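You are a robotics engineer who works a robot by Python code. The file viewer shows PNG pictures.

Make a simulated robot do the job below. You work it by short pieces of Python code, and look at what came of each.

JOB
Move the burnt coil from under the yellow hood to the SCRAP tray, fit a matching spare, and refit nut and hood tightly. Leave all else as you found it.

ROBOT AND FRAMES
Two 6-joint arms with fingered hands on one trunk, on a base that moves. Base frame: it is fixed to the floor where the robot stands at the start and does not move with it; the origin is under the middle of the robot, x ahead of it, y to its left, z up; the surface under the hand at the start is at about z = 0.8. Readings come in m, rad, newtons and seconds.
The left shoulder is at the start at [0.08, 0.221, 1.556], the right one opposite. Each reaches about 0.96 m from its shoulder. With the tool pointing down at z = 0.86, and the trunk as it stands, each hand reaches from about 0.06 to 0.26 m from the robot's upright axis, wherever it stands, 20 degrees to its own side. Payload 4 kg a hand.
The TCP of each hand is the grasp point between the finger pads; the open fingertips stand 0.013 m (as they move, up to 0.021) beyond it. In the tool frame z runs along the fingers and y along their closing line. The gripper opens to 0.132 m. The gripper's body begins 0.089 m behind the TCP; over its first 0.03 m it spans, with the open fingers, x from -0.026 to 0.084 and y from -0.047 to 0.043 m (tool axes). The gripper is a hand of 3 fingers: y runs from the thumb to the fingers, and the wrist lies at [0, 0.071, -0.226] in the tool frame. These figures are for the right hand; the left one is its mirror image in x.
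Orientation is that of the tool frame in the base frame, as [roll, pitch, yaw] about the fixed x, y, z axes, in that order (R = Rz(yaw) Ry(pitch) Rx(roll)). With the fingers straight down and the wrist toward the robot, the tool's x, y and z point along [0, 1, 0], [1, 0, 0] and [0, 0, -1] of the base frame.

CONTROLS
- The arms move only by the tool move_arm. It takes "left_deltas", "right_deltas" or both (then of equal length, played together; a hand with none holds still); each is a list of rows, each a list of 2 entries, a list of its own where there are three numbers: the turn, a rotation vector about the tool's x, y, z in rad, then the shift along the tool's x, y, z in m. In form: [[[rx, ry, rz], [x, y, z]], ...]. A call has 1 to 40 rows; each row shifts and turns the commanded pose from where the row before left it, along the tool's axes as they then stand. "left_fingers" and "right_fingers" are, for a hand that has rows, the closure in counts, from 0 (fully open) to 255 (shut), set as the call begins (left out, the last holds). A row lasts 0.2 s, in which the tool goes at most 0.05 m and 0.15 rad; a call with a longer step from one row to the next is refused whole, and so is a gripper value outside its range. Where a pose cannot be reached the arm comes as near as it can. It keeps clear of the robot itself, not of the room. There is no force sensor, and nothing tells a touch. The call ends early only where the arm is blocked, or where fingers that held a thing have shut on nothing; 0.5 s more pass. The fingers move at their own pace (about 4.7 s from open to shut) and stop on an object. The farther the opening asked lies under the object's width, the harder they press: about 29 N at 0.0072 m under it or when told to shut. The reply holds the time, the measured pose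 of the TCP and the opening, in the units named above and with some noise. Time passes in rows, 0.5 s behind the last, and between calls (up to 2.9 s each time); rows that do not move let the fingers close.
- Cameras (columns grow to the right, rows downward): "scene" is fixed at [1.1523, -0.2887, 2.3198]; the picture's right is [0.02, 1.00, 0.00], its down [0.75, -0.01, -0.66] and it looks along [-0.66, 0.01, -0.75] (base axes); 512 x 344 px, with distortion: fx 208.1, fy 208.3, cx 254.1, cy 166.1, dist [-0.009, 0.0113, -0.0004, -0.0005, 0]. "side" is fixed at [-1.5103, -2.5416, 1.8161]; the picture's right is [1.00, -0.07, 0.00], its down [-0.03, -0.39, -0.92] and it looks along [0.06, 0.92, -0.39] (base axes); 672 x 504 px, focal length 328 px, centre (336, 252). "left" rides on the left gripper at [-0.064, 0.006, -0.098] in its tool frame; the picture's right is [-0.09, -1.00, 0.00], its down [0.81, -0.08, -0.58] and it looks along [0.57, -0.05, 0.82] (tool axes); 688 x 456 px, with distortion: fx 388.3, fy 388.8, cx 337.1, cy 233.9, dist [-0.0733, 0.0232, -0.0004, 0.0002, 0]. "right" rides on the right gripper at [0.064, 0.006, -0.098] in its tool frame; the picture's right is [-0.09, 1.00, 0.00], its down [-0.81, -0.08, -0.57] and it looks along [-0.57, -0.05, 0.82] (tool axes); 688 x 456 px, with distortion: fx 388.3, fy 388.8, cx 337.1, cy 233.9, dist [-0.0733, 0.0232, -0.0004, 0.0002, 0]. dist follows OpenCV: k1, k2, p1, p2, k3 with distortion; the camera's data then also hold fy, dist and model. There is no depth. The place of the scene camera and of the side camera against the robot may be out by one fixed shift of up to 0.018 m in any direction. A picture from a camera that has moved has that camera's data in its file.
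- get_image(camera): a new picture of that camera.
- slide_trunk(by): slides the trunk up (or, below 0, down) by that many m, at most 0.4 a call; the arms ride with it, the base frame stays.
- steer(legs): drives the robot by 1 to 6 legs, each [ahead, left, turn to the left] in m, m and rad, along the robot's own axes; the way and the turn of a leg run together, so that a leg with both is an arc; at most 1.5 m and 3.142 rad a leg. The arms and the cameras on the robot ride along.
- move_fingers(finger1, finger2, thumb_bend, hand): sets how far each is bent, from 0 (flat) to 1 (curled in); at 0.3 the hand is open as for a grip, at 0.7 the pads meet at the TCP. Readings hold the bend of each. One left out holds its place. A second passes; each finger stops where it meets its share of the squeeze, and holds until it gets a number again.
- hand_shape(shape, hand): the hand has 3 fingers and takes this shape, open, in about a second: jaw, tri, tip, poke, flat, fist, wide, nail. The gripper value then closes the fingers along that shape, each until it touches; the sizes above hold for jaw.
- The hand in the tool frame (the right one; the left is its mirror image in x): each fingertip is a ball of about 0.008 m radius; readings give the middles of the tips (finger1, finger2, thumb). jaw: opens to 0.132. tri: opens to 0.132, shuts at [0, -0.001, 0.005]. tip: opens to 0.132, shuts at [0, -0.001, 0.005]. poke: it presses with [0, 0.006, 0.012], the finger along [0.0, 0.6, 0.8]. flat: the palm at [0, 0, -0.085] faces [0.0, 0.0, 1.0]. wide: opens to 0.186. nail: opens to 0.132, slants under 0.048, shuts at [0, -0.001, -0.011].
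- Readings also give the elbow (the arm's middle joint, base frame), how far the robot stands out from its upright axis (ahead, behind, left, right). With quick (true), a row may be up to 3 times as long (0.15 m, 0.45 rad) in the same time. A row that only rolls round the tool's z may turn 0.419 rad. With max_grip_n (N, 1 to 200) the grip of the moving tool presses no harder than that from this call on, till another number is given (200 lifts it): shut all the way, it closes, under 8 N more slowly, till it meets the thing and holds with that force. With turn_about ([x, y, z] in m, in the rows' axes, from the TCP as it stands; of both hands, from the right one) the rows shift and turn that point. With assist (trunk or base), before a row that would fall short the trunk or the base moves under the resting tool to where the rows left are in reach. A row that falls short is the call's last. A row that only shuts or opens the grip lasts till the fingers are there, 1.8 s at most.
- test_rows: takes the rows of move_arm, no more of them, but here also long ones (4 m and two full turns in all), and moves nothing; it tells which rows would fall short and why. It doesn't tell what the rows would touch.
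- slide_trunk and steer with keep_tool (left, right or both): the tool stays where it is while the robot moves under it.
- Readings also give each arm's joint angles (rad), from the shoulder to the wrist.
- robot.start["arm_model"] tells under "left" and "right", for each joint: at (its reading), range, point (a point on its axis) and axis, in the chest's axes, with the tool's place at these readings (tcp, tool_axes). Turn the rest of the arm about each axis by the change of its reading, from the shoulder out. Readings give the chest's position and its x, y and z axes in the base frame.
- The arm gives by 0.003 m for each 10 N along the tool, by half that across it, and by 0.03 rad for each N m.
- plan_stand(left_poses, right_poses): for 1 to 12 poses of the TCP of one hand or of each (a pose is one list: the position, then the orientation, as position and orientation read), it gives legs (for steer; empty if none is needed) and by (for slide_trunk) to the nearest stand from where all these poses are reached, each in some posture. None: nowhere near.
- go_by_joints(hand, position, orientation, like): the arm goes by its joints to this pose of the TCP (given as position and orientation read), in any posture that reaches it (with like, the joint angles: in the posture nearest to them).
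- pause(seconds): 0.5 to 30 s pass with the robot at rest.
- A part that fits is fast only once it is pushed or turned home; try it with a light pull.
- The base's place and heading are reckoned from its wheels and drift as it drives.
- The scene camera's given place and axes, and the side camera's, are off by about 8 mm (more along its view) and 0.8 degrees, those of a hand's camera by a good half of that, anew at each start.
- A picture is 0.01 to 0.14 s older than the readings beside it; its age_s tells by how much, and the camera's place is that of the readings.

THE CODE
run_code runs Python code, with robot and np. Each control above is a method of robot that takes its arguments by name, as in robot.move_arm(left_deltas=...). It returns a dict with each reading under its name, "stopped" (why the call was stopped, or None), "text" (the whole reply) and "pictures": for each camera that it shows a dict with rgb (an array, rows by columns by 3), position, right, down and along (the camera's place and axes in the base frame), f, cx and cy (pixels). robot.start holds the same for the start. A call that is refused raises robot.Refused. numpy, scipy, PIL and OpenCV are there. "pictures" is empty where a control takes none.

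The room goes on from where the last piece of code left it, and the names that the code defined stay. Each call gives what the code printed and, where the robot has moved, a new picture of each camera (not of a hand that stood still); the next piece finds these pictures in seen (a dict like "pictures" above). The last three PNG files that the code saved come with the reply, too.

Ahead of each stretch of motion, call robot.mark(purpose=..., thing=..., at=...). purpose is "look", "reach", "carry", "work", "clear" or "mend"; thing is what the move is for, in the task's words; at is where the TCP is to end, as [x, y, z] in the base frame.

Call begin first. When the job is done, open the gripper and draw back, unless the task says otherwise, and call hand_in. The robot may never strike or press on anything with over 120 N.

Request:
begin()

```text
The code runs in /workdir/runs/start0.
clock: 0.0
left_position: [0.6489, 0.2096, 0.9835]
left_orientation: [3.14, 0.001, 1.57]
left_grip_width: 0.132
left_shape: jaw
left_bend: [0.3, 0.3, 0.3]
left_fingertips: [[-0.0122, 0.0736, 0.0046], [0.0116, 0.0732, 0.0051], [-0.0005, -0.0753, 0.0041]]
left_joint angles: [-0.017, 0.965, 0.0, 0.234, 0.012, -1.89, 0.017]
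left_elbow: [0.4106, 0.2112, 1.3745]
right_position: [0.5954, -0.3292, 0.9478]
right_orientation: [-3.14, 0.0, 1.57]
right_grip_width: 0.1319
right_shape: jaw
right_bend: [0.3, 0.3, 0.3]
right_fingertips: [[0.0119, 0.0747, 0.0048], [-0.0117, 0.0743, 0.0046], [-0.0006, -0.0753, 0.0039]]
right_joint angles: [0.185, 0.689, 0.0, 0.653, -0.131, -2.025, -0.201]
right_elbow: [0.3425, -0.2706, 1.2904]
trunk travel left (down, up): [-0.809, 0.031]
robot x, y, heading: [0.0029, -0.0001, -0.005]
stands out: [0.774, 0.29, 0.293, 0.376]
chest position: [0.0058, -0.0002, 1.556]
chest axes: [[1.0, 0.0, -0.0038], [0.0, 1.0, 0.0003], [0.0038, -0.0003, 1.0]]
at 0 s; pictures: scene, right, left, side
```

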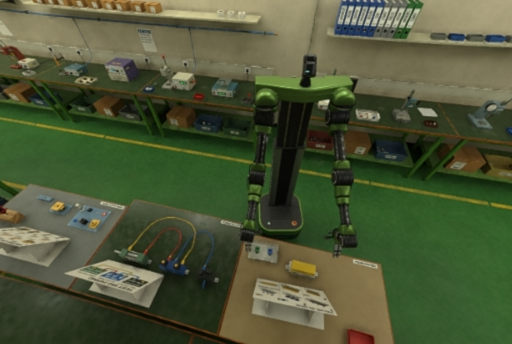

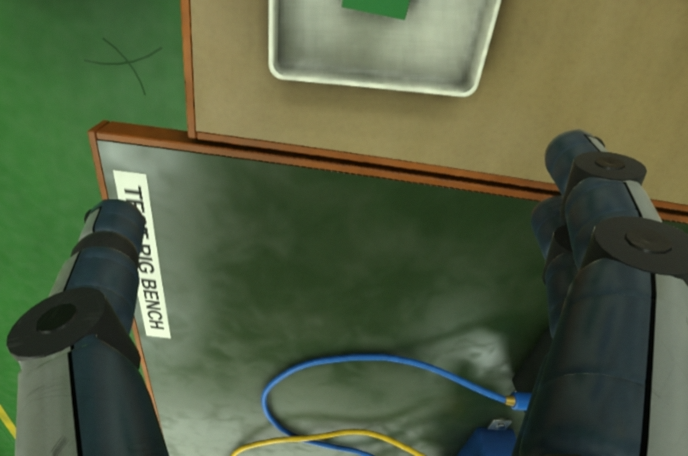

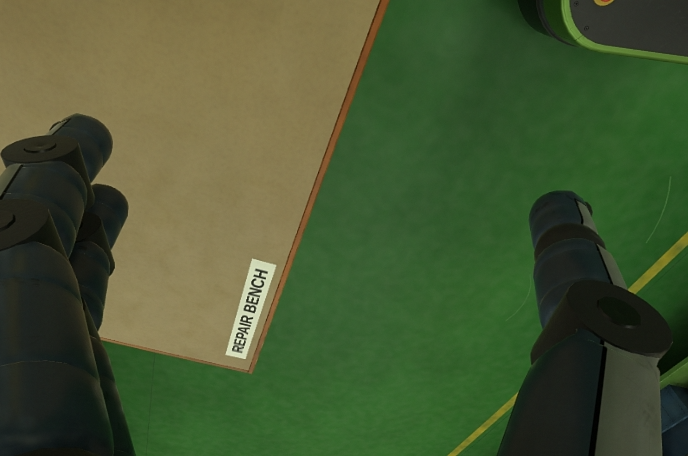

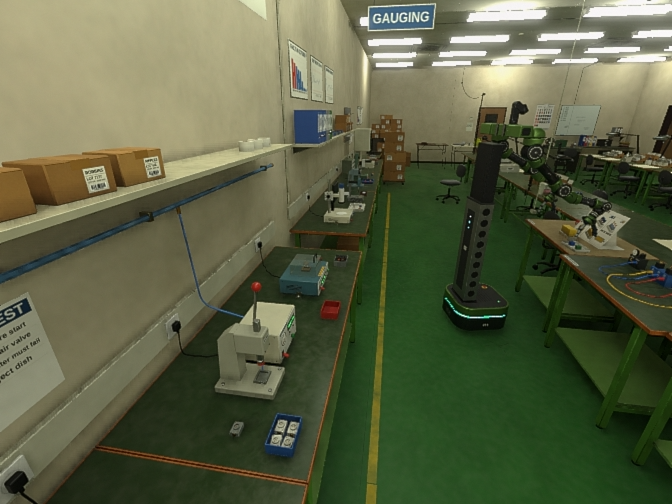

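```python
from PIL import Image
import cv2
print(robot.start.keys())
for k,v in robot.start.items():
    if k not in('pictures','text'): print(k,v)
P=robot.start['pictures']
for c,p in P.items():
    print(c,{k:v for k,v in p.items() if k!='rgb'})
def crop(p,box,s,name):
    im=Image.fromarray(p['rgb'] if isinstance(p,dict) else p).crop(box)
    im=im.resize((int(im.width*s),int(im.height*s)),Image.BICUBIC); im.save(name)
crop(P['scene'],(210,210,410,344),6,'a.png')
crop(P['side'],(510,170,672,290),6,'b.png')
```

```text
dict_keys(['stopped', 'text', 'clock', 'left_position', 'left_orientation', 'left_grip_width', 'left_shape', 'left_bend', 'left_fingertips', 'left_joint angles', 'left_elbow', 'right_position', 'right_orientation', 'right_grip_width', 'right_shape', 'right_bend', 'right_fingertips', 'right_joint angles', 'right_elbow', 'trunk travel left (down, up)', 'robot x, y, heading', 'stands out', 'chest position', 'chest axes', 'pictures', 'arm_model'])
stopped None
clock 0.0
left_position [0.6489, 0.2096, 0.9835]
left_orientation [3.14, 0.001, 1.57]
left_grip_width 0.132
left_shape jaw
left_bend [0.3, 0.3, 0.3]
left_fingertips [[-0.0122, 0.0736, 0.0046], [0.0116, 0.0732, 0.0051], [-0.0005, -0.0753, 0.0041]]
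left_joint angles [-0.017, 0.965, 0.0, 0.234, 0.012, -1.89, 0.017]
left_elbow [0.4106, 0.2112, 1.3745]
right_position [0.5954, -0.3292, 0.9478]
right_orientation [-3.14, 0.0, 1.57]
right_grip_width 0.1319
right_shape jaw
right_bend [0.3, 0.3, 0.3]
right_fingertips [[0.0119, 0.0747, 0.0048], [-0.0117, 0.0743, 0.0046], [-0.0006, -0.0753, 0.0039]]
right_joint angles [0.185, 0.689, 0.0, 0.653, -0.131, -2.025, -0.201]
right_elbow [0.3425, -0.2706, 1.2904]
trunk travel left (down, up) [-0.809, 0.031]
robot x, y, heading [0.0029, -0.0001, -0.005]
stands out [0.774, 0.29, 0.293, 0.376]
chest position [0.0058, -0.0002, 1.556]
chest axes [[1.0, 0.0, -0.0038], [0.0, 1.0, 0.0003], [0.0038, -0.0003, 1.0]]
arm_model {'left': {'at': [-0.0178, 0.96517, 0.0, 0.23318, 0.01204, -1.89089, 0.01745], 'range': [[-1.8675, 1.8675], [-1.15192, 2.16421], [0.0, 0.0], [0.03491, 2.56563], [-2.86234, 2.86234], [-2.00713, 2.00713], [-3.00197, 3.00197]], 'point': [[0.0737, 0.2214, 0.104], [0.0741, 0.2214, 0.0004], [0.1668, 0.2197, -0.0633], [0.4046, 0.2154, -0.1807], [0.493, 0.2138, -0.2555], [0.7099, 0.2099, -0.3393], [0.6654, 0.2099, -0.3933]], 'axis': [[-0.0038, 0.0003, 1.0], [-0.0178, -0.9998, 0.0003], [0.0, 0.0, 0.0], [-0.0178, -0.9998, 0.0003], [-0.9327, 0.0167, 0.3603], [-0.0135, -0.9998, 0.0115], [0.6356, 0.0003, 0.772]], 'slides': [False, False, False, False, False, False, False], 'tcp': [0.6413, 0.2099, -0.5655], 'tool_axes': [[0.0, 1.0, -0.0004], [1.0, 0.0, 0.0093], [0.0093, -0.0004, -1.0]]}, 'right': {'at': [0.185, 0.68871, 0.0, 0.65223, -0.13142, -2.02458, -0.20071], 'range': [[-1.8675, 1.8675], [-1.15192, 2.16421], [0.0, 0.0], [0.03491, 2.56563], [-2.86234, 2.86234], [-2.00713, 2.00713], [-3.00197, 3.00197]], 'point': [[0.0737, -0.2203, 0.1041], [0.074, -0.2203, 0.0005], [0.1447, -0.2335,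 -0.0861], [0.3381, -0.2696, -0.2639], [0.4346, -0.2877, -0.3254], [0.6574, -0.3293, -0.3775], [0.6127, -0.3294, -0.4314]], 'axis': [[0.0038, -0.0003, -1.0], [-0.184, -0.9829, -0.0004], [0.0, 0.0, 0.0], [-0.184, -0.9829, -0.0004], [0.9579, -0.1792, -0.2241], [-0.1535, -0.9799, 0.1274], [-0.6378, -0.0002, -0.7702]], 'slides': [False, False, False, False, False, False, False], 'tcp': [0.5881, -0.3294, -0.6036], 'tool_axes': [[0.0, 1.0, -0.0003], [1.0, 0.0, 0.0064], [0.0064, -0.0003, -1.0]]}}
scene {'position': array([ 1.1523, -0.2887,  2.3198]), 'right': array([0.0153, 0.9999, 0.    ]), 'down': array([ 0.7492, -0.0115, -0.6623]), 'along': array([-0.6622,  0.0101, -0.7492]), 'f': 208.1, 'cx': 254.1, 'cy': 166.1, 'fy': 208.3, 'dist': array([-0.009 ,  0.0113, -0.0004, -0.0005,  0.    ]), 'model': 'radial', 'age_s': 0.084}
right {'position': array([ 0.6015, -0.2662,  1.0465]), 'right': array([ 0.9957, -0.0928, -0.0011]), 'down': array([-0.0753, -0.815 ,  0.5746]), 'along': array([-0.0543, -0.572 , -0.8184]), 'f': 388.3, 'cx': 337.1, 'cy': 233.9, 'fy': 388.8, 'dist': array([-0.0733,  0.0232, -0.0004,  0.0002,  0.    ]), 'model': 'radial', 'age_s': 0.049}
left {'position': array([0.655 , 0.1458, 1.0827]), 'right': array([-0.9956, -0.0934, -0.0018]), 'down': array([-0.0775,  0.8143,  0.5752]), 'along': array([-0.0523,  0.5729, -0.818 ]), 'f': 388.3, 'cx': 337.1, 'cy': 233.9, 'fy': 388.8, 'dist': array([-0.0733,  0.0232, -0.0004,  0.0002,  0.    ]), 'model': 'radial', 'age_s': 0.025}
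side {'position': array([-1.5103, -2.5416,  1.8161]), 'right': array([ 0.9976, -0.0698,  0.    ]), 'down': array([-0.0273, -0.3903, -0.9203]), 'along': array([ 0.0642,  0.9181, -0.3912]), 'f': 328.3, 'cx': 336.0, 'cy': 252.0, 'age_s': 0.104}
at 0 s; pictures: a.png, b.png
```

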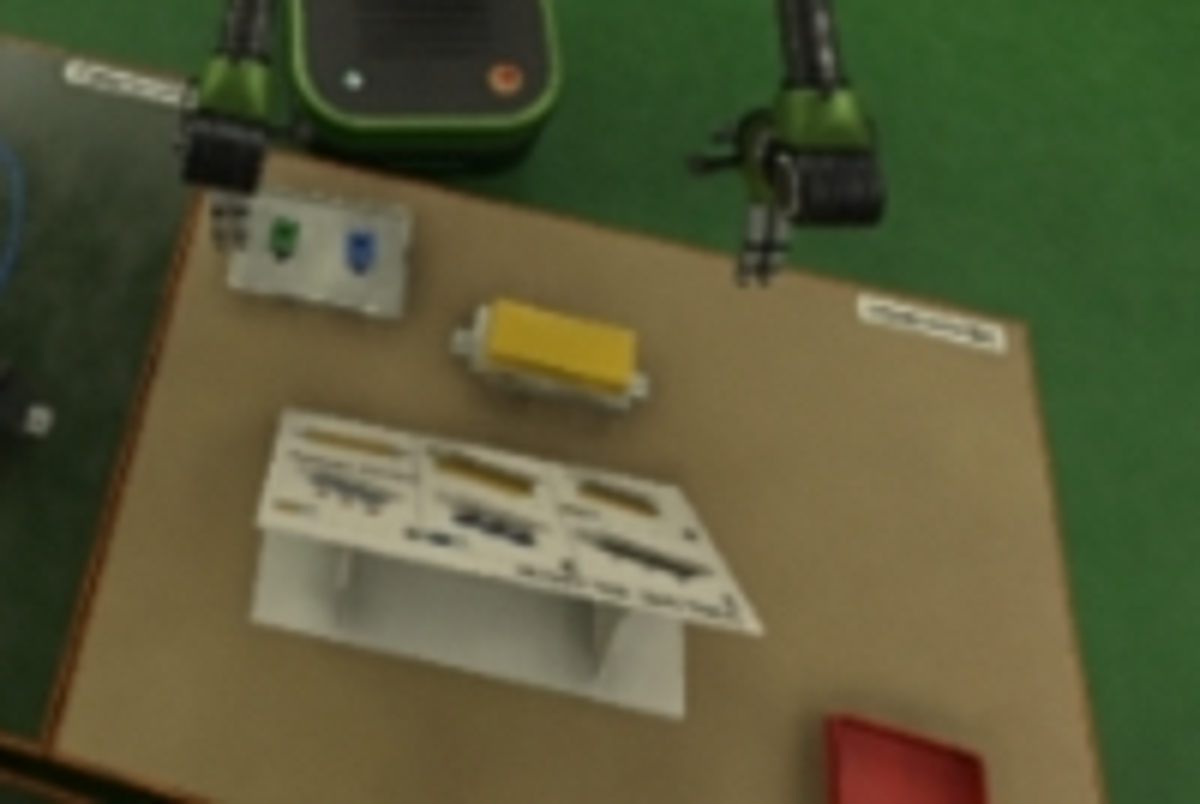

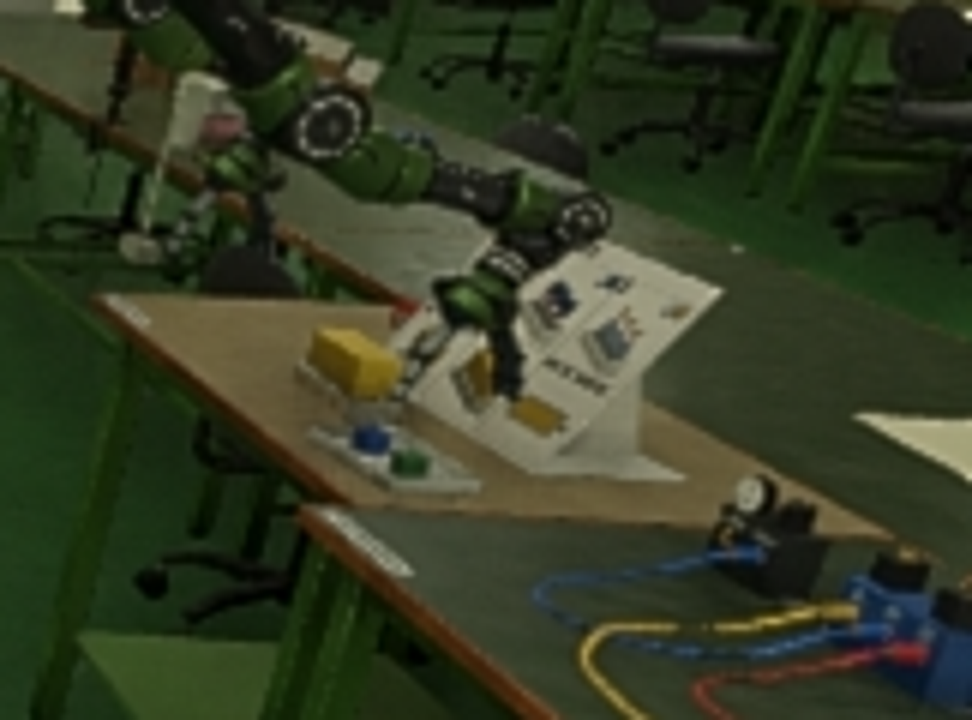

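```python
from scipy.spatial.transform import Rotation as Rot
np.set_printoptions(precision=4,suppress=True,linewidth=160)
def Kof(p): return np.array([[p['f'],0,p['cx']],[0,p.get('fy',p['f']),p['cy']],[0,0,1.]])
def Rc(p): return np.array([p['right'],p['down'],p['along']]).T
def ray(p,u,v):
    d=np.array(p.get('dist',np.zeros(5)),float)
    x=cv2.undistortPoints(np.array([[[u,v]]],float),Kof(p),d)[0,0]
    r=Rc(p)@np.array([x[0],x[1],1]); return r/np.linalg.norm(r)
def onz(p,u,v,z):
    r=ray(p,u,v); o=np.array(p['position']); return o+r*(z-o[2])/r[2]
def proj(p,X):
    X=np.atleast_2d(np.array(X,float)); Y=(X-np.array(p['position']))@Rc(p)
    d=np.array(p.get('dist',np.zeros(5)),float)
    return cv2.projectPoints(Y,np.zeros(3),np.zeros(3),Kof(p),d)[0].reshape(-1,2)
def tri(obs):
    A=np.zeros((3,3));b=np.zeros(3)
    for p,u,v in obs:
        r=ray(p,u,v);M=np.eye(3)-np.outer(r,r);A+=M;b+=M@np.array(p['position'])
    X=np.linalg.solve(A,b)
    return X,[np.round(proj(p,X)[0]-[u,v],1) for p,u,v in obs]
S=P['scene'];D=P['side']
def sc(x,y): return (210+(x+.5)/6-.5,210+(y+.5)/6-.5)
def sd(x,y): return (510+(x+.5)/6-.5,170+(y+.5)/6-.5)
for n,(x,y),z in [('bench corner L',(1027,322),.8),('bench R far',(50,750),.8),('green',(284,238),.83),('blue',(360,248),.83),('hood1',(497,298),.87),('hood2',(637,328),.87),('hood3',(632,378),.87),('hood4',(487,345),.87),('red1',(830,715),.83),('red2',(982,755),.83),('card bl',(285,408),.81),('card br',(680,487),.81),('foot1',(252,620),.8),('foot2',(684,716),.8),('tray1',(228,288),.815),('tray2',(402,318),.815),('tray3',(414,208),.815)]:
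    print(n,onz(S,*sc(x,y),z))
print('bench corner',tri([(S,*sc(1027,322)),(D,*sd(92,297)),(P['left'],252,374)]))
print('card top',tri([(S,*sc(257,524)),(D,*sd(724,291))]))
print('card bot',tri([(S,*sc(285,408)),(D,*sd(530,470))]))
print('green',tri([(S,*sc(284,238)),(D,*sd(410,460))]))
print('blue',tri([(S,*sc(360,248)),(D,*sd(371,436))]))
print('hood c',tri([(S,*sc(497,298)),(D,*sd(362,364))]))
print('tray c',tri([(S,*sc(228,288)),(D,*sd(480,487)),(P['right'],474,96)]))
print(onz(P['left'],252,374,.8),onz(P['left'],388,0,.8),onz(P['right'],190,137,.8),onz(P['right'],183,0,.8))
```

```text
bench corner L [0.7183 0.5939 0.8   ]
bench R far [ 1.0839 -0.4931  0.8   ]
green [ 0.6198 -0.2606  0.83  ]
blue [ 0.6328 -0.1718  0.83  ]
hood1 [ 0.7038 -0.026   0.87  ]
hood2 [0.7377 0.1232 0.87  ]
hood3 [0.7879 0.1072 0.87  ]
hood4 [ 0.7524 -0.0435  0.87  ]
red1 [1.0706 0.2436 0.83  ]
red2 [1.1006 0.3747 0.83  ]
card bl [ 0.7968 -0.2635  0.81  ]
card br [0.8791 0.1523 0.81  ]
foot1 [ 0.9862 -0.3011  0.8   ]
foot2 [1.068  0.1139 0.8   ]
tray1 [ 0.6707 -0.3266  0.815 ]
tray2 [ 0.7069 -0.1276  0.815 ]
tray3 [ 0.5812 -0.1022  0.815 ]
bench corner (array([0.7135, 0.6126, 0.776 ]), [array([0.8, 0.3]), array([1.5, 1. ]), array([9.8, 8.2])])
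card top (array([ 0.9364, -0.2825,  1.0638]), [array([ 2.2, -2.4]), array([2.5, 0.6])])
card bot (array([ 0.7843, -0.2515,  0.8054]), [array([ 1.7, -1.9]), array([2.3, 0.8])])
green (array([ 0.6068, -0.2501,  0.8241]), [array([ 1.4, -1.6]), array([2. , 0.9])])
blue (array([ 0.6197, -0.161 ,  0.8232]), [array([ 1.3, -1.6]), array([1.8, 0.8])])
hood c (array([ 0.6969, -0.0182,  0.8772]), [array([ 1.2, -1.4]), array([1.4, 0.7])])
tray c (array([ 0.6629, -0.3222,  0.8191]), [array([ 0.6, -1.4]), array([3.9, 0.2]), array([-18.6, -21.6])])
[0.7204 0.5604 0.8   ] [0.6217 0.1598 0.8   ] [ 0.4945 -0.3507  0.8   ] [ 0.5142 -0.2718  0.8   ]
at 0 s; pictures: none, as the robot has not moved
```

```python
from scipy.optimize import least_squares
AM=robot.start['arm_model']
JI=[0,1,3,4,5,6]
def rv(a,t):
    a=np.array(a,float);a=a/np.linalg.norm(a);K=np.array([[0,-a[2],a[1]],[a[2],0,-a[0]],[-a[1],a[0],0]])
    return np.eye(3)+np.sin(t)*K+(1-np.cos(t))*K@K
def fkc(h,q,pts=False):
    m=AM[h];R=np.eye(3);t=np.zeros(3);out=[]
    for i in JI:
        p=np.array(m['point'][i]);out.append(R@p+t)
        Ri=rv(m['axis'][i],q[i]-m['at'][i])
        t=R@(p-Ri@p)+t;R=R@Ri
    pos=R@np.array(m['tcp'])+t;Rt=R@np.array(m['tool_axes']).T
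    return (pos,Rt,np.array(out)) if pts else (pos,Rt)
def chest(r): return np.array(r['chest position']),np.array(r['chest axes']).T
def fk(h,q,ch):
    p,R=fkc(h,q);return ch[0]+ch[1]@p,ch[1]@R
def E2R(e): return Rot.from_euler('xyz',e).as_matrix()
def R2E(R): return Rot.from_matrix(R).as_euler('xyz')
def ik(h,p,R,ch,q0,lim=True):
    rg=np.array(AM[h]['range'])[JI]
    def f(x):
        q=np.zeros(7);q[JI]=x;pp,RR=fk(h,q,ch)
        return np.r_[pp-p,0.3*Rot.from_matrix(R.T@RR).as_rotvec()]
    x0=np.clip(np.array(q0)[JI],rg[:,0]+1e-4,rg[:,1]-1e-4)
    s=least_squares(f,x0,bounds=(rg[:,0],rg[:,1]) if lim else (-np.inf,np.inf),max_nfev=60)
    q=np.zeros(7);q[JI]=s.x
    return q,np.linalg.norm(s.fun)
st=robot.start
for h in('left','right'):
    p,R=fk(h,st[h+'_joint angles'],chest(st));print(p,R2E(R),st[h+'_position'])
def down(yaw): return E2R([np.pi,0,np.radians(yaw)])
import time
t0=time.time()
for h in('left','right'):
  for dx,dz in[(0,0),(0,-.15),(.15,0),(.15,-.15)]:
    ch=(np.array([dx,0,1.556+dz]),np.eye(3))
    print(h,dx,dz)
    for sgn in(1,-1):
        q=st[h+'_joint angles']
        for y in range(0,330,30):
            q,e=ik(h,np.array([.745,.04,.87]),down(79+sgn*y),ch,q)
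            print('   ',79+sgn*y,np.round(q[JI],2),round(e,3))
            if e>.05:break
print(time.time()-t0)
```

```text
[0.6454 0.2103 0.9882] [3.1346 0.0004 1.5712] [0.6489, 0.2096, 0.9835]
[ 0.592  -0.3294  0.9504] [ 3.1383 -0.0005  1.5709] [0.5954, -0.3292, 0.9478]
left 0 0
    79 [-0.26  0.9   0.21  0.04 -1.55  0.06] 0.14
    79 [-0.26  0.9   0.21  0.04 -1.55  0.06] 0.14
left 0 -0.15
    79 [-0.26  1.07  0.21  0.04 -1.82  0.06] 0.083
    79 [-0.26  1.07  0.21  0.04 -1.82  0.06] 0.083
left 0.15 0
    79 [-0.32  0.82  0.21  0.08 -1.64  0.11] 0.043
    109 [-0.27  0.81  0.21  0.37 -1.56  0.49] 0.035
    139 [-0.22  0.79  0.21  0.61 -1.39  0.84] 0.017
    169 [-0.21  0.85  0.03  0.83 -1.06  1.1 ] 0.003
    199 [-0.22  0.83  0.03  0.96 -0.75  1.44] 0.027
    229 [-0.28  0.81  0.03  0.86 -0.39  1.97] 0.044
    259 [-0.29  0.8   0.03  0.22 -0.19  3.  ] 0.058
    79 [-0.32  0.82  0.21  0.08 -1.64  0.11] 0.043
    49 [-0.38  0.82  0.21 -0.21 -1.62 -0.28] 0.04
    19 [-0.43  0.8   0.21 -0.48 -1.49 -0.65] 0.028
    -11 [-0.46  0.78  0.21 -0.7  -1.28 -1.  ] 0.007
    -41 [-0.46  0.84  0.03 -0.9  -0.93 -1.25] 0.014
    -71 [-0.43  0.82  0.03 -0.97 -0.59 -1.63] 0.036
    -101 [-0.36  0.81  0.03 -0.48 -0.24 -2.54] 0.048
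    -131 [-0.43  0.77  0.03 -0.37 -0.12 -3.  ] 0.089
left 0.15 -0.15
    79 [-0.32  1.09  0.03  0.09 -1.86  0.12] 0.018
    109 [-0.26  1.08  0.03  0.38 -1.77  0.55] 0.027
    139 [-0.22  1.07  0.03  0.6  -1.59  0.94] 0.047
    169 [-0.2   1.05  0.03  0.74 -1.34  1.31] 0.073
    79 [-0.32  1.09  0.03  0.09 -1.86  0.12] 0.018
    49 [-0.38  1.09  0.03 -0.22 -1.83 -0.32] 0.021
    19 [-0.43  1.08  0.03 -0.49 -1.7  -0.73] 0.035
    -11 [-0.46  1.06  0.03 -0.68 -1.49 -1.11] 0.058
right 0 0
    79 [-0.33  0.9   0.21  0.33 -1.46  0.42] 0.151
    79 [-0.33  0.9   0.21  0.33 -1.46  0.42] 0.151
right 0 -0.15
    79 [-0.32  1.08  0.21  0.33 -1.72  0.49] 0.094
    79 [-0.32  1.08  0.21  0.33 -1.72  0.49] 0.094
right 0.15 0
    79 [-0.4   0.83  0.21  0.37 -1.54  0.48] 0.055
    79 [-0.4   0.83  0.21  0.37 -1.54  0.48] 0.055
right 0.15 -0.15
    79 [-0.4   0.86  0.54  0.4  -1.98  0.64] 0.0
    109 [-0.45  1.02  0.21  0.08 -1.93  0.12] 0.001
    139 [-0.51  1.09  0.06 -0.23 -1.82 -0.33] 0.0
    169 [-0.55  1.09  0.03 -0.49 -1.67 -0.74] 0.014
    199 [-0.59  1.08  0.03 -0.68 -1.45 -1.12] 0.037
    229 [-0.59  1.06  0.03 -0.77 -1.16 -1.5 ] 0.064
    79 [-0.4   0.86  0.54  0.4  -1.98  0.64] 0.0
    49 [-0.36  0.7   0.83  0.63 -1.85  1.15] 0.0
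    19 [-0.34  0.56  1.07  0.7  -1.61  1.62] 0.0
    -11 [-0.36  0.45  1.26  0.6  -1.34  2.1 ] 0.0
    -41 [-0.41  0.38  1.37  0.31 -1.12  2.65] 0.0
    -71 [-0.38  0.35  1.38  0.14 -1.03  3.  ] 0.063
0.69903564453125
at 0 s; pictures: none, as the robot has not moved
```

```python
def grab(cam,n=1):
    ps=[]
    for i in range(n):
        r=robot.get_image(camera=cam); ps.append(r['pictures'][cam])
    p=dict(ps[-1]); p['rgb']=np.mean([x['rgb'].astype(float) for x in ps],0).round().astype(np.uint8)
    for k in('position','right','down','along'): p[k]=np.mean([x[k] for x in ps],0)
    return p
r=robot.get_image(camera='scene');print({k:v for k,v in r.items() if k!='pictures'})
S=grab('scene',8);D=grab('side',8)
S0,D0=S,D
im=Image.fromarray(S['rgb']).crop((240,235,345,335)).rotate(180).resize((1050,1000),Image.LANCZOS);im.save('a.png')
crop(D,(430,190,672,440),4,'b.png')
th=np.radians(-14);N=np.array([np.cos(th),np.sin(th),0]);T=np.array([-np.sin(th),np.cos(th),0]);Z=np.array([0,0,1.])
def B(n,t,z): return n*N+t*T+z*Z
for n0,t0_,dz in[(.16,.2,-.1),(.16,.2,-.15),(.19,.22,-.1)]:
  ch=(B(n0,t0_,1.556+dz),rv(Z,th))
  for h in('left','right'):
    print(h,n0,t0_,dz)
    for sgn in(1,-1):
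        q=[0,.6,0,.9,0,-1.9,0]
        for y in range(0,330,30):
            q,e=ik(h,np.array([.745,.04,.86]),down(76+sgn*y),ch,q)
            print('   ',76+sgn*y,np.round(q[JI],2),round(e,3))
            if e>.02:break
```

```text
{'stopped': None, 'text': 'taken', 'taken': ''}
left 0.16 0.2 -0.1
    76 [-0.35  0.69  0.65  0.25 -2.01  0.38] 0.009
    106 [-0.3   0.55  0.92  0.53 -1.94  0.9 ] 0.0
    136 [-0.27  0.43  1.11  0.68 -1.71  1.36] 0.0
    166 [-0.27  0.32  1.28  0.68 -1.42  1.8 ] 0.0
    196 [-0.31  0.23  1.41  0.5  -1.14  2.31] 0.0
    226 [-0.38  0.18  1.47  0.11 -0.96  2.97] 0.0
    256 [-0.22  0.14  1.45  0.24 -0.86  3.  ] 0.121
    76 [-0.35  0.69  0.65  0.25 -2.01  0.38] 0.009
    46 [-0.41  0.74  0.56 -0.08 -2.01 -0.12] 0.011
    16 [-0.47  0.61  0.81 -0.39 -2.01 -0.64] 0.002
    -14 [-0.52  0.49  1.01 -0.62 -1.84 -1.12] 0.0
    -44 [-0.54  0.38  1.2  -0.7  -1.58 -1.56] 0.0
    -74 [-0.52  0.27  1.35 -0.62 -1.28 -2.02] 0.0
    -104 [-0.46  0.2   1.45 -0.34 -1.03 -2.6 ] 0.0
    -134 [-0.49  0.17  1.46 -0.15 -0.93 -3.  ] 0.055
right 0.16 0.2 -0.1
    76 [-0.41  0.71  0.63  0.29 -1.99  0.44] 0.0
    106 [-0.47  0.76  0.55 -0.04 -2.01 -0.06] 0.0
    136 [-0.53  0.69  0.67 -0.35 -1.97 -0.55] 0.0
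    166 [-0.58  0.57  0.88 -0.59 -1.83 -1.04] 0.0
    196 [-0.6   0.44  1.1  -0.69 -1.59 -1.49] 0.0
    226 [-0.58  0.33  1.27 -0.64 -1.3  -1.95] 0.0
    256 [-0.53  0.25  1.38 -0.39 -1.04 -2.51] 0.0
    286 [-0.53  0.22  1.41 -0.13 -0.93 -3.  ] 0.039
    76 [-0.41  0.71  0.63  0.29 -1.99  0.44] 0.0
    46 [-0.36  0.6   0.83  0.55 -1.88  0.93] 0.0
    16 [-0.33  0.47  1.05  0.69 -1.65  1.39] 0.0
    -14 [-0.34  0.35  1.23  0.67 -1.37  1.85] 0.0
    -44 [-0.38  0.26  1.36  0.46 -1.09  2.37] 0.0
    -74 [-0.44  0.22  1.41  0.1  -0.94  3.  ] 0.01
    -104 [-0.27  0.19  1.38  0.26 -0.82  3.  ] 0.137
left 0.16 0.2 -0.15
    76 [-0.35  0.86  0.43  0.25 -2.01  0.38] 0.039
    76 [-0.35  0.86  0.43  0.25 -2.01  0.38] 0.039
right 0.16 0.2 -0.15
    76 [-0.41  0.84  0.49  0.29 -2.01  0.45] 0.028
    76 [-0.41  0.84  0.49  0.29 -2.01  0.45] 0.028
left 0.19 0.22 -0.1
    76 [-0.41  0.64  0.72  0.29 -2.01  0.45] 0.021
    76 [-0.41  0.64  0.72  0.29 -2.01  0.45] 0.021
right 0.19 0.22 -0.1
    76 [-0.4   0.64  0.72  0.29 -2.01  0.44] 0.022
    76 [-0.4   0.64  0.72  0.29 -2.01  0.44] 0.022
at 0 s; pictures: a.png, b.png
```

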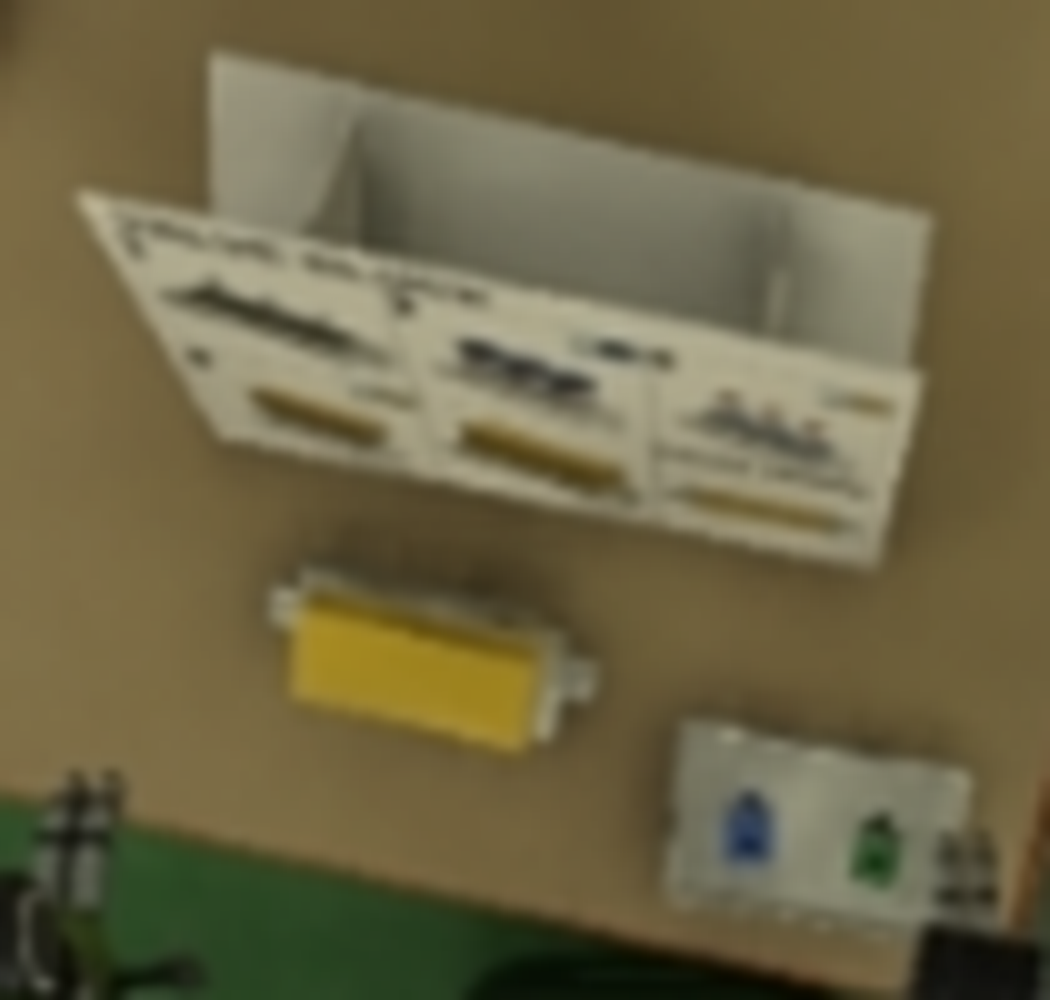

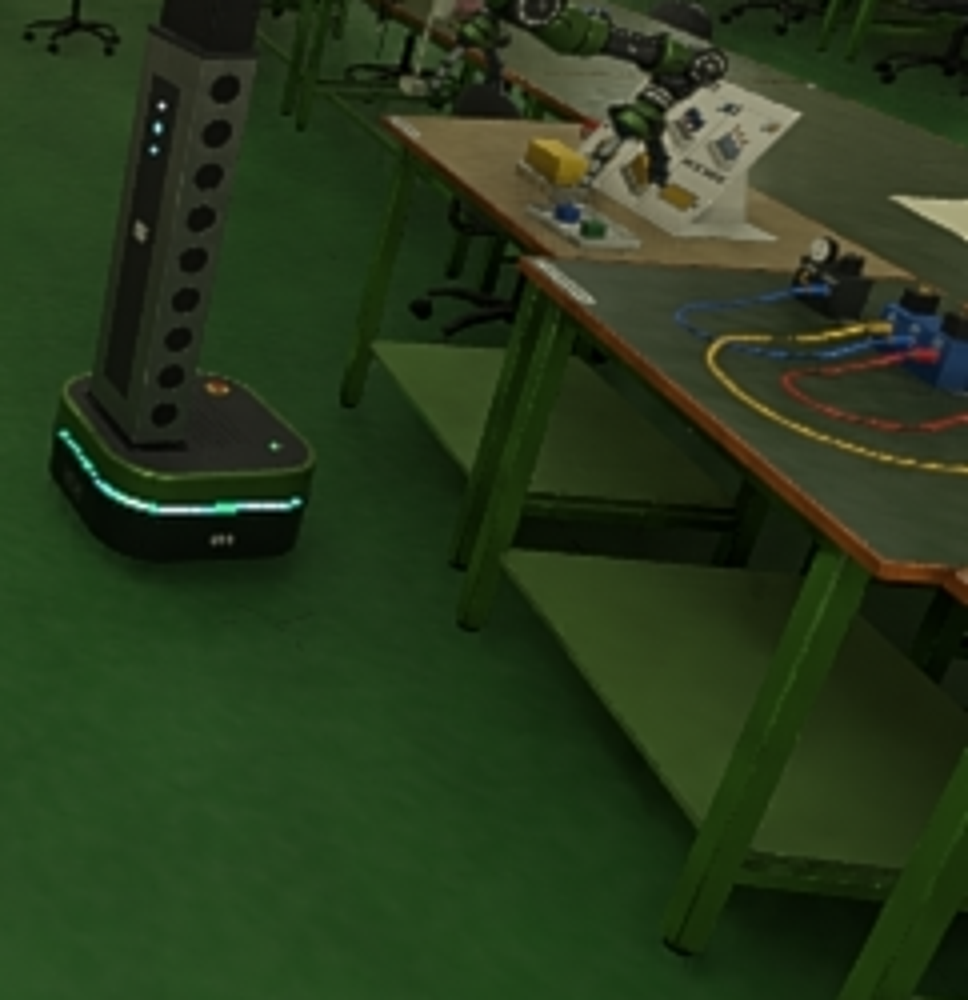

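```python
from scipy.spatial.transform import Slerp
last=dict(robot.start)
def pose(h): return np.array(last[h+'_position']),E2R(last[h+'_orientation'])
CMD={h:pose(h) for h in('left','right')}
def toB(p): p=np.array(p);return np.array([p@N,p@T,p@Z]).T
def upd(r,show=True):
    global last
    last={**last,**r}
    if r.get('stopped'): print('STOPPED',r['stopped'])
    if show:
        for h in('left','right'):
            print(h,'B',toB(last[h+'_position']),'rpy',np.round(np.degrees(last[h+'_orientation']),1),'w',last[h+'_grip_width'],'bend',last[h+'_bend'],'q',last[h+'_joint angles'])
        print('t',last['clock'],'chest',last['chest position'],'base',last['robot x, y, heading'])
    return r
def seg(a,b,v=.035,w=.13,n=None,ease=True):
    d=np.linalg.norm(b[0]-a[0]);rvv=Rot.from_matrix(a[1].T@b[1]).as_rotvec();an=np.linalg.norm(rvv)
    if n is None: n=max(1,int(np.ceil(max(d/v,an/w))))+(1 if ease and max(d/v,an/w)>2 else 0)
    wt=np.ones(n)
    if ease and n>3: wt[0]=wt[-1]=.5
    s=np.cumsum(wt)/wt.sum()
    return [(a[0]+(b[0]-a[0])*x,a[1]@Rot.from_rotvec(rvv*x).as_matrix()) for x in s]
def rows_of(a,path):
    out=[]
    for b in path:
        out.append([Rot.from_matrix(a[1].T@b[1]).as_rotvec().tolist(),(a[1].T@(b[0]-a[0])).tolist()]);a=b
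    return out
def chk(h,path,ch=None,q=None,every=0):
    ch=ch or chest(last);q=last[h+'_joint angles'] if q is None else q;worst=0;Q=[]
    for i,(p,R) in enumerate(path):
        q,e=ik(h,p,R,ch,q);worst=max(worst,e);Q.append(q[JI])
        if every and i%every==0: print('  ',i,np.round(q[JI],2),round(e,4))
    Q=np.array(Q);print(h,'n',len(path),'worst',round(worst,4),'qmin',Q.min(0).round(2),'qmax',Q.max(0).round(2),'end',Q[-1].round(2));return q
def play(left=None,right=None,lf=None,rf=None,test=False,show=True,**kw):
    ps={'left':left,'right':right};n=max(len(x) for x in ps.values() if x);a={}
    for h,f in(('left',lf),('right',rf)):
        if ps[h]:
            ps[h]=list(ps[h])+[ps[h][-1]]*(n-len(ps[h]));a[h+'_deltas']=rows_of(CMD[h],ps[h])
            if f is not None and not test: a[h+'_fingers']=int(f)
    if test:
        r=robot.test_rows(**a);print(r['text']);return r
    r=robot.move_arm(**a,**kw);upd(r,show)
    for h in ps:
        if ps[h]:
            CMD[h]=pose(h) if r.get('stopped') else ps[h][-1]
            if show: print(h,'err mm',(toB(pose(h)[0]-ps[h][-1][0])*1000).round(1),'rot deg',np.degrees(toB(Rot.from_matrix(pose(h)[1]@ps[h][-1][1].T).as_rotvec())).round(2))
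    return r
chS=(B(.17,.2,1.556),rv(Z,th))
Llook=(B(.64,.19,1.05),rv(T,-np.radians(18))@down(-14))
Rwait=(B(.66,-.09,.98),down(-14))
def back(ps): return (rv(Z,-th)@(ps[0]-B(.17,.2,0)),rv(Z,-th)@ps[1])
pl=seg(CMD['left'],back(Llook));pr=seg(CMD['right'],back(Rwait),n=len(pl))
chk('left',pl,every=2);chk('right',pr,every=2)
play(pl,pr,test=True)
```

```text
0 [-0.04  0.89  0.38 -0.02 -1.96 -0.02] 0.0
   2 [-0.14  0.81  0.53 -0.15 -2.01 -0.16] 0.0253
   4 [-0.24  0.69  0.72 -0.29 -2.01 -0.32] 0.05
   6 [-0.34  0.41  1.2  -0.44 -2.01 -0.53] 0.0587
   8 [-0.45  0.28  1.44 -0.57 -2.01 -0.71] 0.0518
   10 [-0.57  0.2   1.59 -0.67 -2.01 -0.86] 0.0385
   12 [-0.71  0.16  1.69 -0.77 -2.01 -1.  ] 0.0218
left n 14 worst 0.0587 qmin [-0.74  0.15  0.38 -0.79 -2.01 -1.03] qmax [-0.04  0.89  1.71 -0.02 -1.96 -0.02] end [-0.74  0.15  1.71 -0.79 -2.01 -1.03]
   0 [ 0.19  0.71  0.6  -0.09 -2.01 -0.14] 0.0021
   2 [ 0.21  0.71  0.58  0.06 -2.01  0.1 ] 0.0175
   4 [ 0.24  0.65  0.67  0.22 -2.01  0.34] 0.031
   6 [ 0.25  0.49  0.95  0.38 -2.01  0.62] 0.0373
   8 [ 0.27  0.34  1.23  0.52 -2.01  0.89] 0.0279
   10 [ 0.3   0.25  1.42  0.63 -2.01  1.14] 0.0069
   12 [ 0.33  0.16  1.56  0.69 -1.93  1.36] 0.0
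right n 14 worst 0.0373 qmin [ 0.19  0.14  0.58 -0.09 -2.01 -0.14] qmax [ 0.33  0.72  1.59  0.7  -1.9   1.42] end [ 0.33  0.14  1.59  0.7  -1.9   1.42]
left hand would fall short: row 2, 3, 4, 5, 6, 7, 8, 9, 10, 13 (row 2: joint 5 at its end (1 is at the shoulder); short by 0.024 m and 0.122 rad; no clear posture reaches the last pose from here; it does with the base -0.071 m ahead and 0.071 to the left; it does with the tool turned by [0.0, -0.262, 0.0] rad about the base axes; with assist the robot looks for a place from which the rows are in reach)
right hand would fall short: row 1, 2, 3, 4, 5, 6, 7, 8, 9, 10, 11, 12, 13 (row 1: joint 5 at its end (1 is at the shoulder); short by 0.004 m and 0.052 rad; another posture of the arm reaches the last pose; with assist the robot looks for a place from which the rows are in reach)
left fingertips at the last pose, as now bent (base frame): [[0.456, -0.084, 1.046], [0.479, -0.084, 1.053], [0.467, 0.065, 1.05]]
right fingertips at the last pose, as now bent (base frame): [[0.5, -0.364, 0.976], [0.476, -0.364, 0.976], [0.488, -0.215, 0.977]]
at 0 s; pictures: scene, side
```

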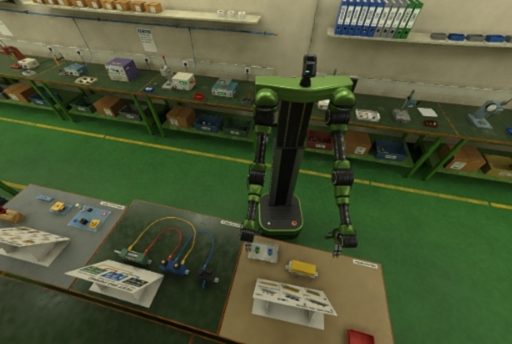

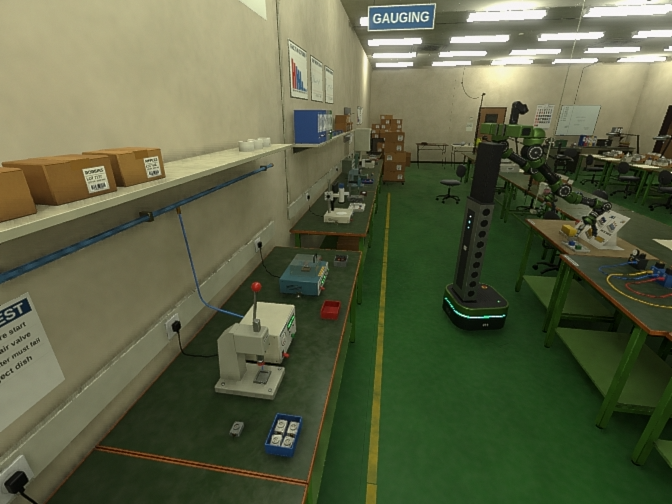

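```python
def seg(a,b,v=.035,w=.13,n=None,ease=True,fp=None,fr=None):
    d=np.linalg.norm(b[0]-a[0]);rvv=Rot.from_matrix(a[1].T@b[1]).as_rotvec();an=np.linalg.norm(rvv)
    if n is None: n=max(1,int(np.ceil(max(d/v,an/w))))+(1 if ease and max(d/v,an/w)>2 else 0)
    wt=np.ones(n)
    if ease and n>3: wt[0]=wt[-1]=.5
    s=np.cumsum(wt)/wt.sum();fp=fp or(lambda x:x);fr=fr or(lambda x:x)
    return [(a[0]+(b[0]-a[0])*fp(x),a[1]@Rot.from_rotvec(rvv*fr(x)).as_matrix()) for x in s]
Llook=(B(.66,.21,1.02),rv(T,-np.radians(21))@down(-22))
Rwait=(B(.67,-.09,.95),down(-14))
pl=seg(CMD['left'],back(Llook),fp=lambda x:x**3);pr=seg(CMD['right'],back(Rwait),n=len(pl),fp=lambda x:x**3)
chk('left',pl,every=2);chk('right',pr,every=2)
play(pl,pr,test=True);
```

```text
0 [-0.03  0.97  0.21 -0.03 -1.86 -0.03] 0.0034
   2 [-0.07  1.05  0.03 -0.19 -1.73 -0.18] 0.0042
   4 [-0.12  1.04  0.03 -0.34 -1.68 -0.31] 0.0191
   6 [-0.18  1.02  0.03 -0.47 -1.62 -0.42] 0.0401
   8 [-0.26  1.    0.03 -0.59 -1.57 -0.51] 0.0672
   10 [-0.39  0.98  0.03 -0.69 -1.55 -0.55] 0.0987
   12 [-0.57  0.96  0.03 -0.77 -1.58 -0.55] 0.1299
   14 [-0.76  0.94  0.03 -0.81 -1.63 -0.52] 0.1476
left n 15 worst 0.1476 qmin [-0.76  0.94  0.03 -0.81 -1.86 -0.56] qmax [-0.03  1.05  0.21 -0.03 -1.55 -0.03] end [-0.76  0.94  0.03 -0.81 -1.63 -0.52]
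   0 [ 0.19  0.73  0.57 -0.09 -1.99 -0.14] 0.0
   2 [ 0.22  0.73  0.57  0.05 -2.    0.07] 0.0
   4 [ 0.24  0.69  0.64  0.19 -2.01  0.28] 0.0
   6 [ 0.27  0.63  0.76  0.32 -2.01  0.51] 0.0003
   8 [ 0.29  0.53  0.92  0.45 -1.99  0.74] 0.0
   10 [ 0.3   0.42  1.11  0.56 -1.96  0.97] 0.0
   12 [ 0.32  0.28  1.31  0.64 -1.89  1.2 ] 0.0
   14 [ 0.32  0.17  1.47  0.68 -1.82  1.36] 0.0
right n 15 worst 0.0003 qmin [ 0.19  0.17  0.56 -0.09 -2.01 -0.14] qmax [ 0.32  0.73  1.47  0.68 -1.82  1.36] end [ 0.32  0.17  1.47  0.68 -1.82  1.36]
left hand would fall short: row 5 (row 5: joint 5 at its end (1 is at the shoulder); short by 0.006 m and 0.122 rad; another posture of the arm reaches the last pose; with assist the robot looks for a place from which the rows are in reach)
left fingertips at the last pose, as now bent (base frame): [[0.467, -0.062, 1.011], [0.489, -0.065, 1.02], [0.497, 0.084, 1.024]]
right fingertips at the last pose, as now bent (base frame): [[0.51, -0.364, 0.946], [0.486, -0.364, 0.946], [0.498, -0.215, 0.947]]
at 0 s; pictures: scene, side
```

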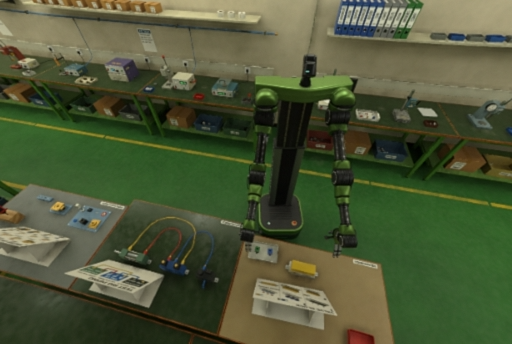

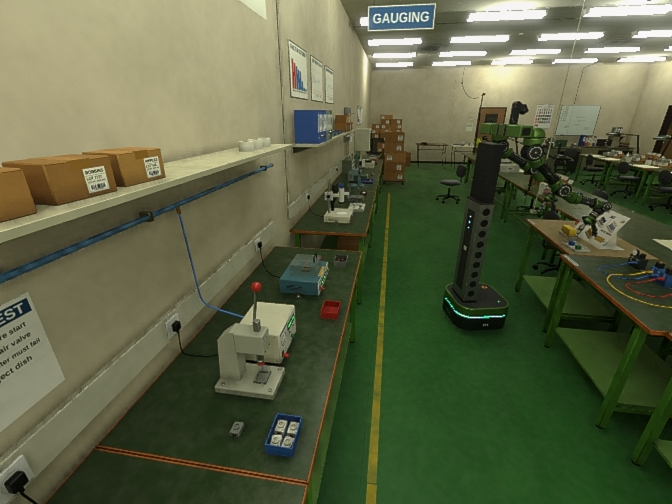

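```python
def ik(h,p,R,ch,q0,lim=True):
    rg=np.array(AM[h]['range'])[JI].copy();rg[2,0]=.23
    def f(x):
        q=np.zeros(7);q[JI]=x;pp,RR=fk(h,q,ch)
        return np.r_[pp-p,0.3*Rot.from_matrix(R.T@RR).as_rotvec()]
    x0=np.clip(np.array(q0,float)[JI],rg[:,0]+1e-3,rg[:,1]-1e-3);x0[2]=max(x0[2],.35)
    s=least_squares(f,x0,bounds=(rg[:,0],rg[:,1]) if lim else (-np.inf,np.inf),max_nfev=80)
    q=np.zeros(7);q[JI]=s.x
    return q,np.linalg.norm(s.fun)
def segj(h,a,b,q0=None,qs=None,n=None,v=.04,w=.135,ch=None):
    ch=ch or chest(last);q0=np.array(last[h+'_joint angles'] if q0 is None else q0,float)
    q0,_=ik(h,*a,ch,q0)
    q=q0
    if qs is None:
        for p,R in seg(a,b,n=8): q,e=ik(h,p,R,ch,q)
    else: q,e=ik(h,*b,ch,qs)
    if e>.002: print('end unreachable',e,q)
    def at(x):
        p,R=fk(h,q0+(q-q0)*x,ch);return p,R
    p0,R0=at(0);p1,R1=at(1)
    e0=Rot.from_matrix(R0.T@a[1]).as_rotvec();e1=Rot.from_matrix(R1.T@b[1]).as_rotvec()
    def mk(n):
        wt=np.ones(n)
        if n>3: wt[0]=wt[-1]=.5
        o=[]
        for x in np.cumsum(wt)/wt.sum():
            p,R=at(x);o.append((p+(1-x)*(a[0]-p0)+x*(b[0]-p1),Rot.from_matrix(R@Rot.from_rotvec((1-x)*e0+x*e1).as_matrix()).as_matrix()))
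        return o
    if n: return mk(n)
    for n in range(2,60):
        o=mk(n);r=np.array(rows_of(a,o))
        if np.linalg.norm(r[:,0],axis=1).max()<=w and np.linalg.norm(r[:,1],axis=1).max()<=v: return o
pl=segj('left',CMD['left'],back(Llook));pr=segj('right',CMD['right'],back(Rwait),n=len(pl))
chk('left',pl);chk('right',pr)
print(np.array([p for p,_ in pl])[::2],np.array([p for p,_ in pr])[::2])
play(pl,pr,test=True);
```

```text
left n 16 worst 0.0047 qmin [-0.72  0.12  0.23 -0.85 -1.87 -1.09] qmax [-0.04  0.96  1.67 -0.02 -1.8  -0.02] end [-0.72  0.12  1.67 -0.85 -1.87 -1.09]
right n 16 worst 0.0 qmin [ 0.19  0.17  0.61 -0.1  -1.99 -0.14] qmax [ 0.32  0.71  1.47  0.68 -1.82  1.36] end [ 0.32  0.17  1.47  0.68 -1.82  1.36]
[[0.651  0.1996 0.9792]
 [0.6533 0.1594 0.9658]
 [0.6459 0.1203 0.9585]
 [0.6295 0.0845 0.9573]
 [0.6051 0.0542 0.9621]
 [0.5742 0.0309 0.973 ]
 [0.5385 0.0159 0.9901]
 [0.4999 0.01   1.0133]] [[ 0.5962 -0.3301  0.9448]
 [ 0.5961 -0.3332  0.9353]
 [ 0.5911 -0.3349  0.9294]
 [ 0.5811 -0.3343  0.9266]
 [ 0.5669 -0.3305  0.9268]
 [ 0.5491 -0.3229  0.93  ]
 [ 0.5285 -0.311   0.9364]
 [ 0.5059 -0.2947  0.9467]]
every row is in reach
left fingertips at the last pose, as now bent (base frame): [[0.467, -0.062, 1.011], [0.489, -0.065, 1.02], [0.497, 0.084, 1.024]]
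right fingertips at the last pose, as now bent (base frame): [[0.51, -0.364, 0.946], [0.486, -0.364, 0.946], [0.498, -0.215, 0.947]]
at 0 s; pictures: scene, side
```

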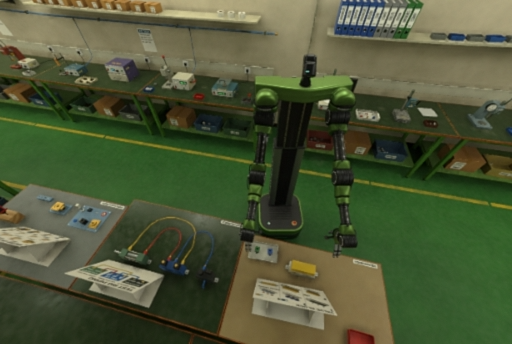

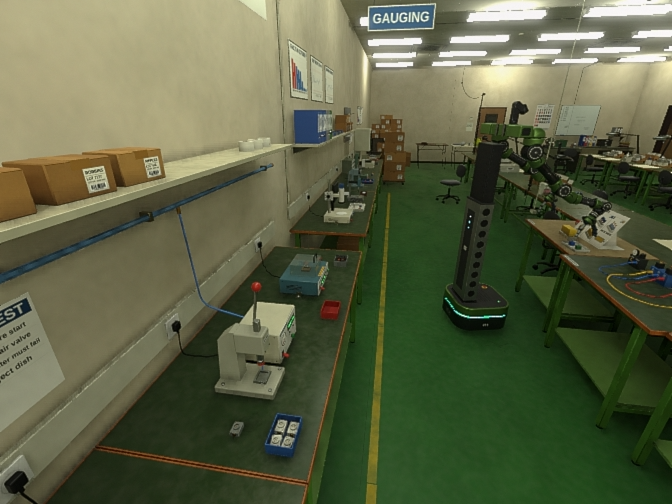

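```python
robot.mark(purpose="reach",thing="yellow hood",at=Llook[0].tolist())
r=play(pl,pr)
L1=grab('left',3);R1=grab('right',3)
```

```text
left B [0.4686 0.1274 1.0241] rpy [-177.   -20.9   -8.4] w 0.132 bend [0.3, 0.3, 0.3] q [-0.733, 0.11, 0.0, 1.703, -0.853, -1.89, -1.091]
right B [ 0.5531 -0.1617  0.9509] rpy [180.   -0.1   0. ] w 0.1319 bend [0.3, 0.3, 0.3] q [0.326, 0.152, 0.0, 1.492, 0.682, -1.833, 1.361]
t 4.5 chest [0.0029, -0.0012, 1.5534] base [0.0029, -0.0001, -0.005]
left err mm [-4.4 -0.8  4.1] rot deg [-0.03 -0.13  0.12]
right err mm [-2.2 -1.3  0.9] rot deg [-0.02 -0.06 -0.  ]
at 4 s; pictures: scene, right, left, side
```

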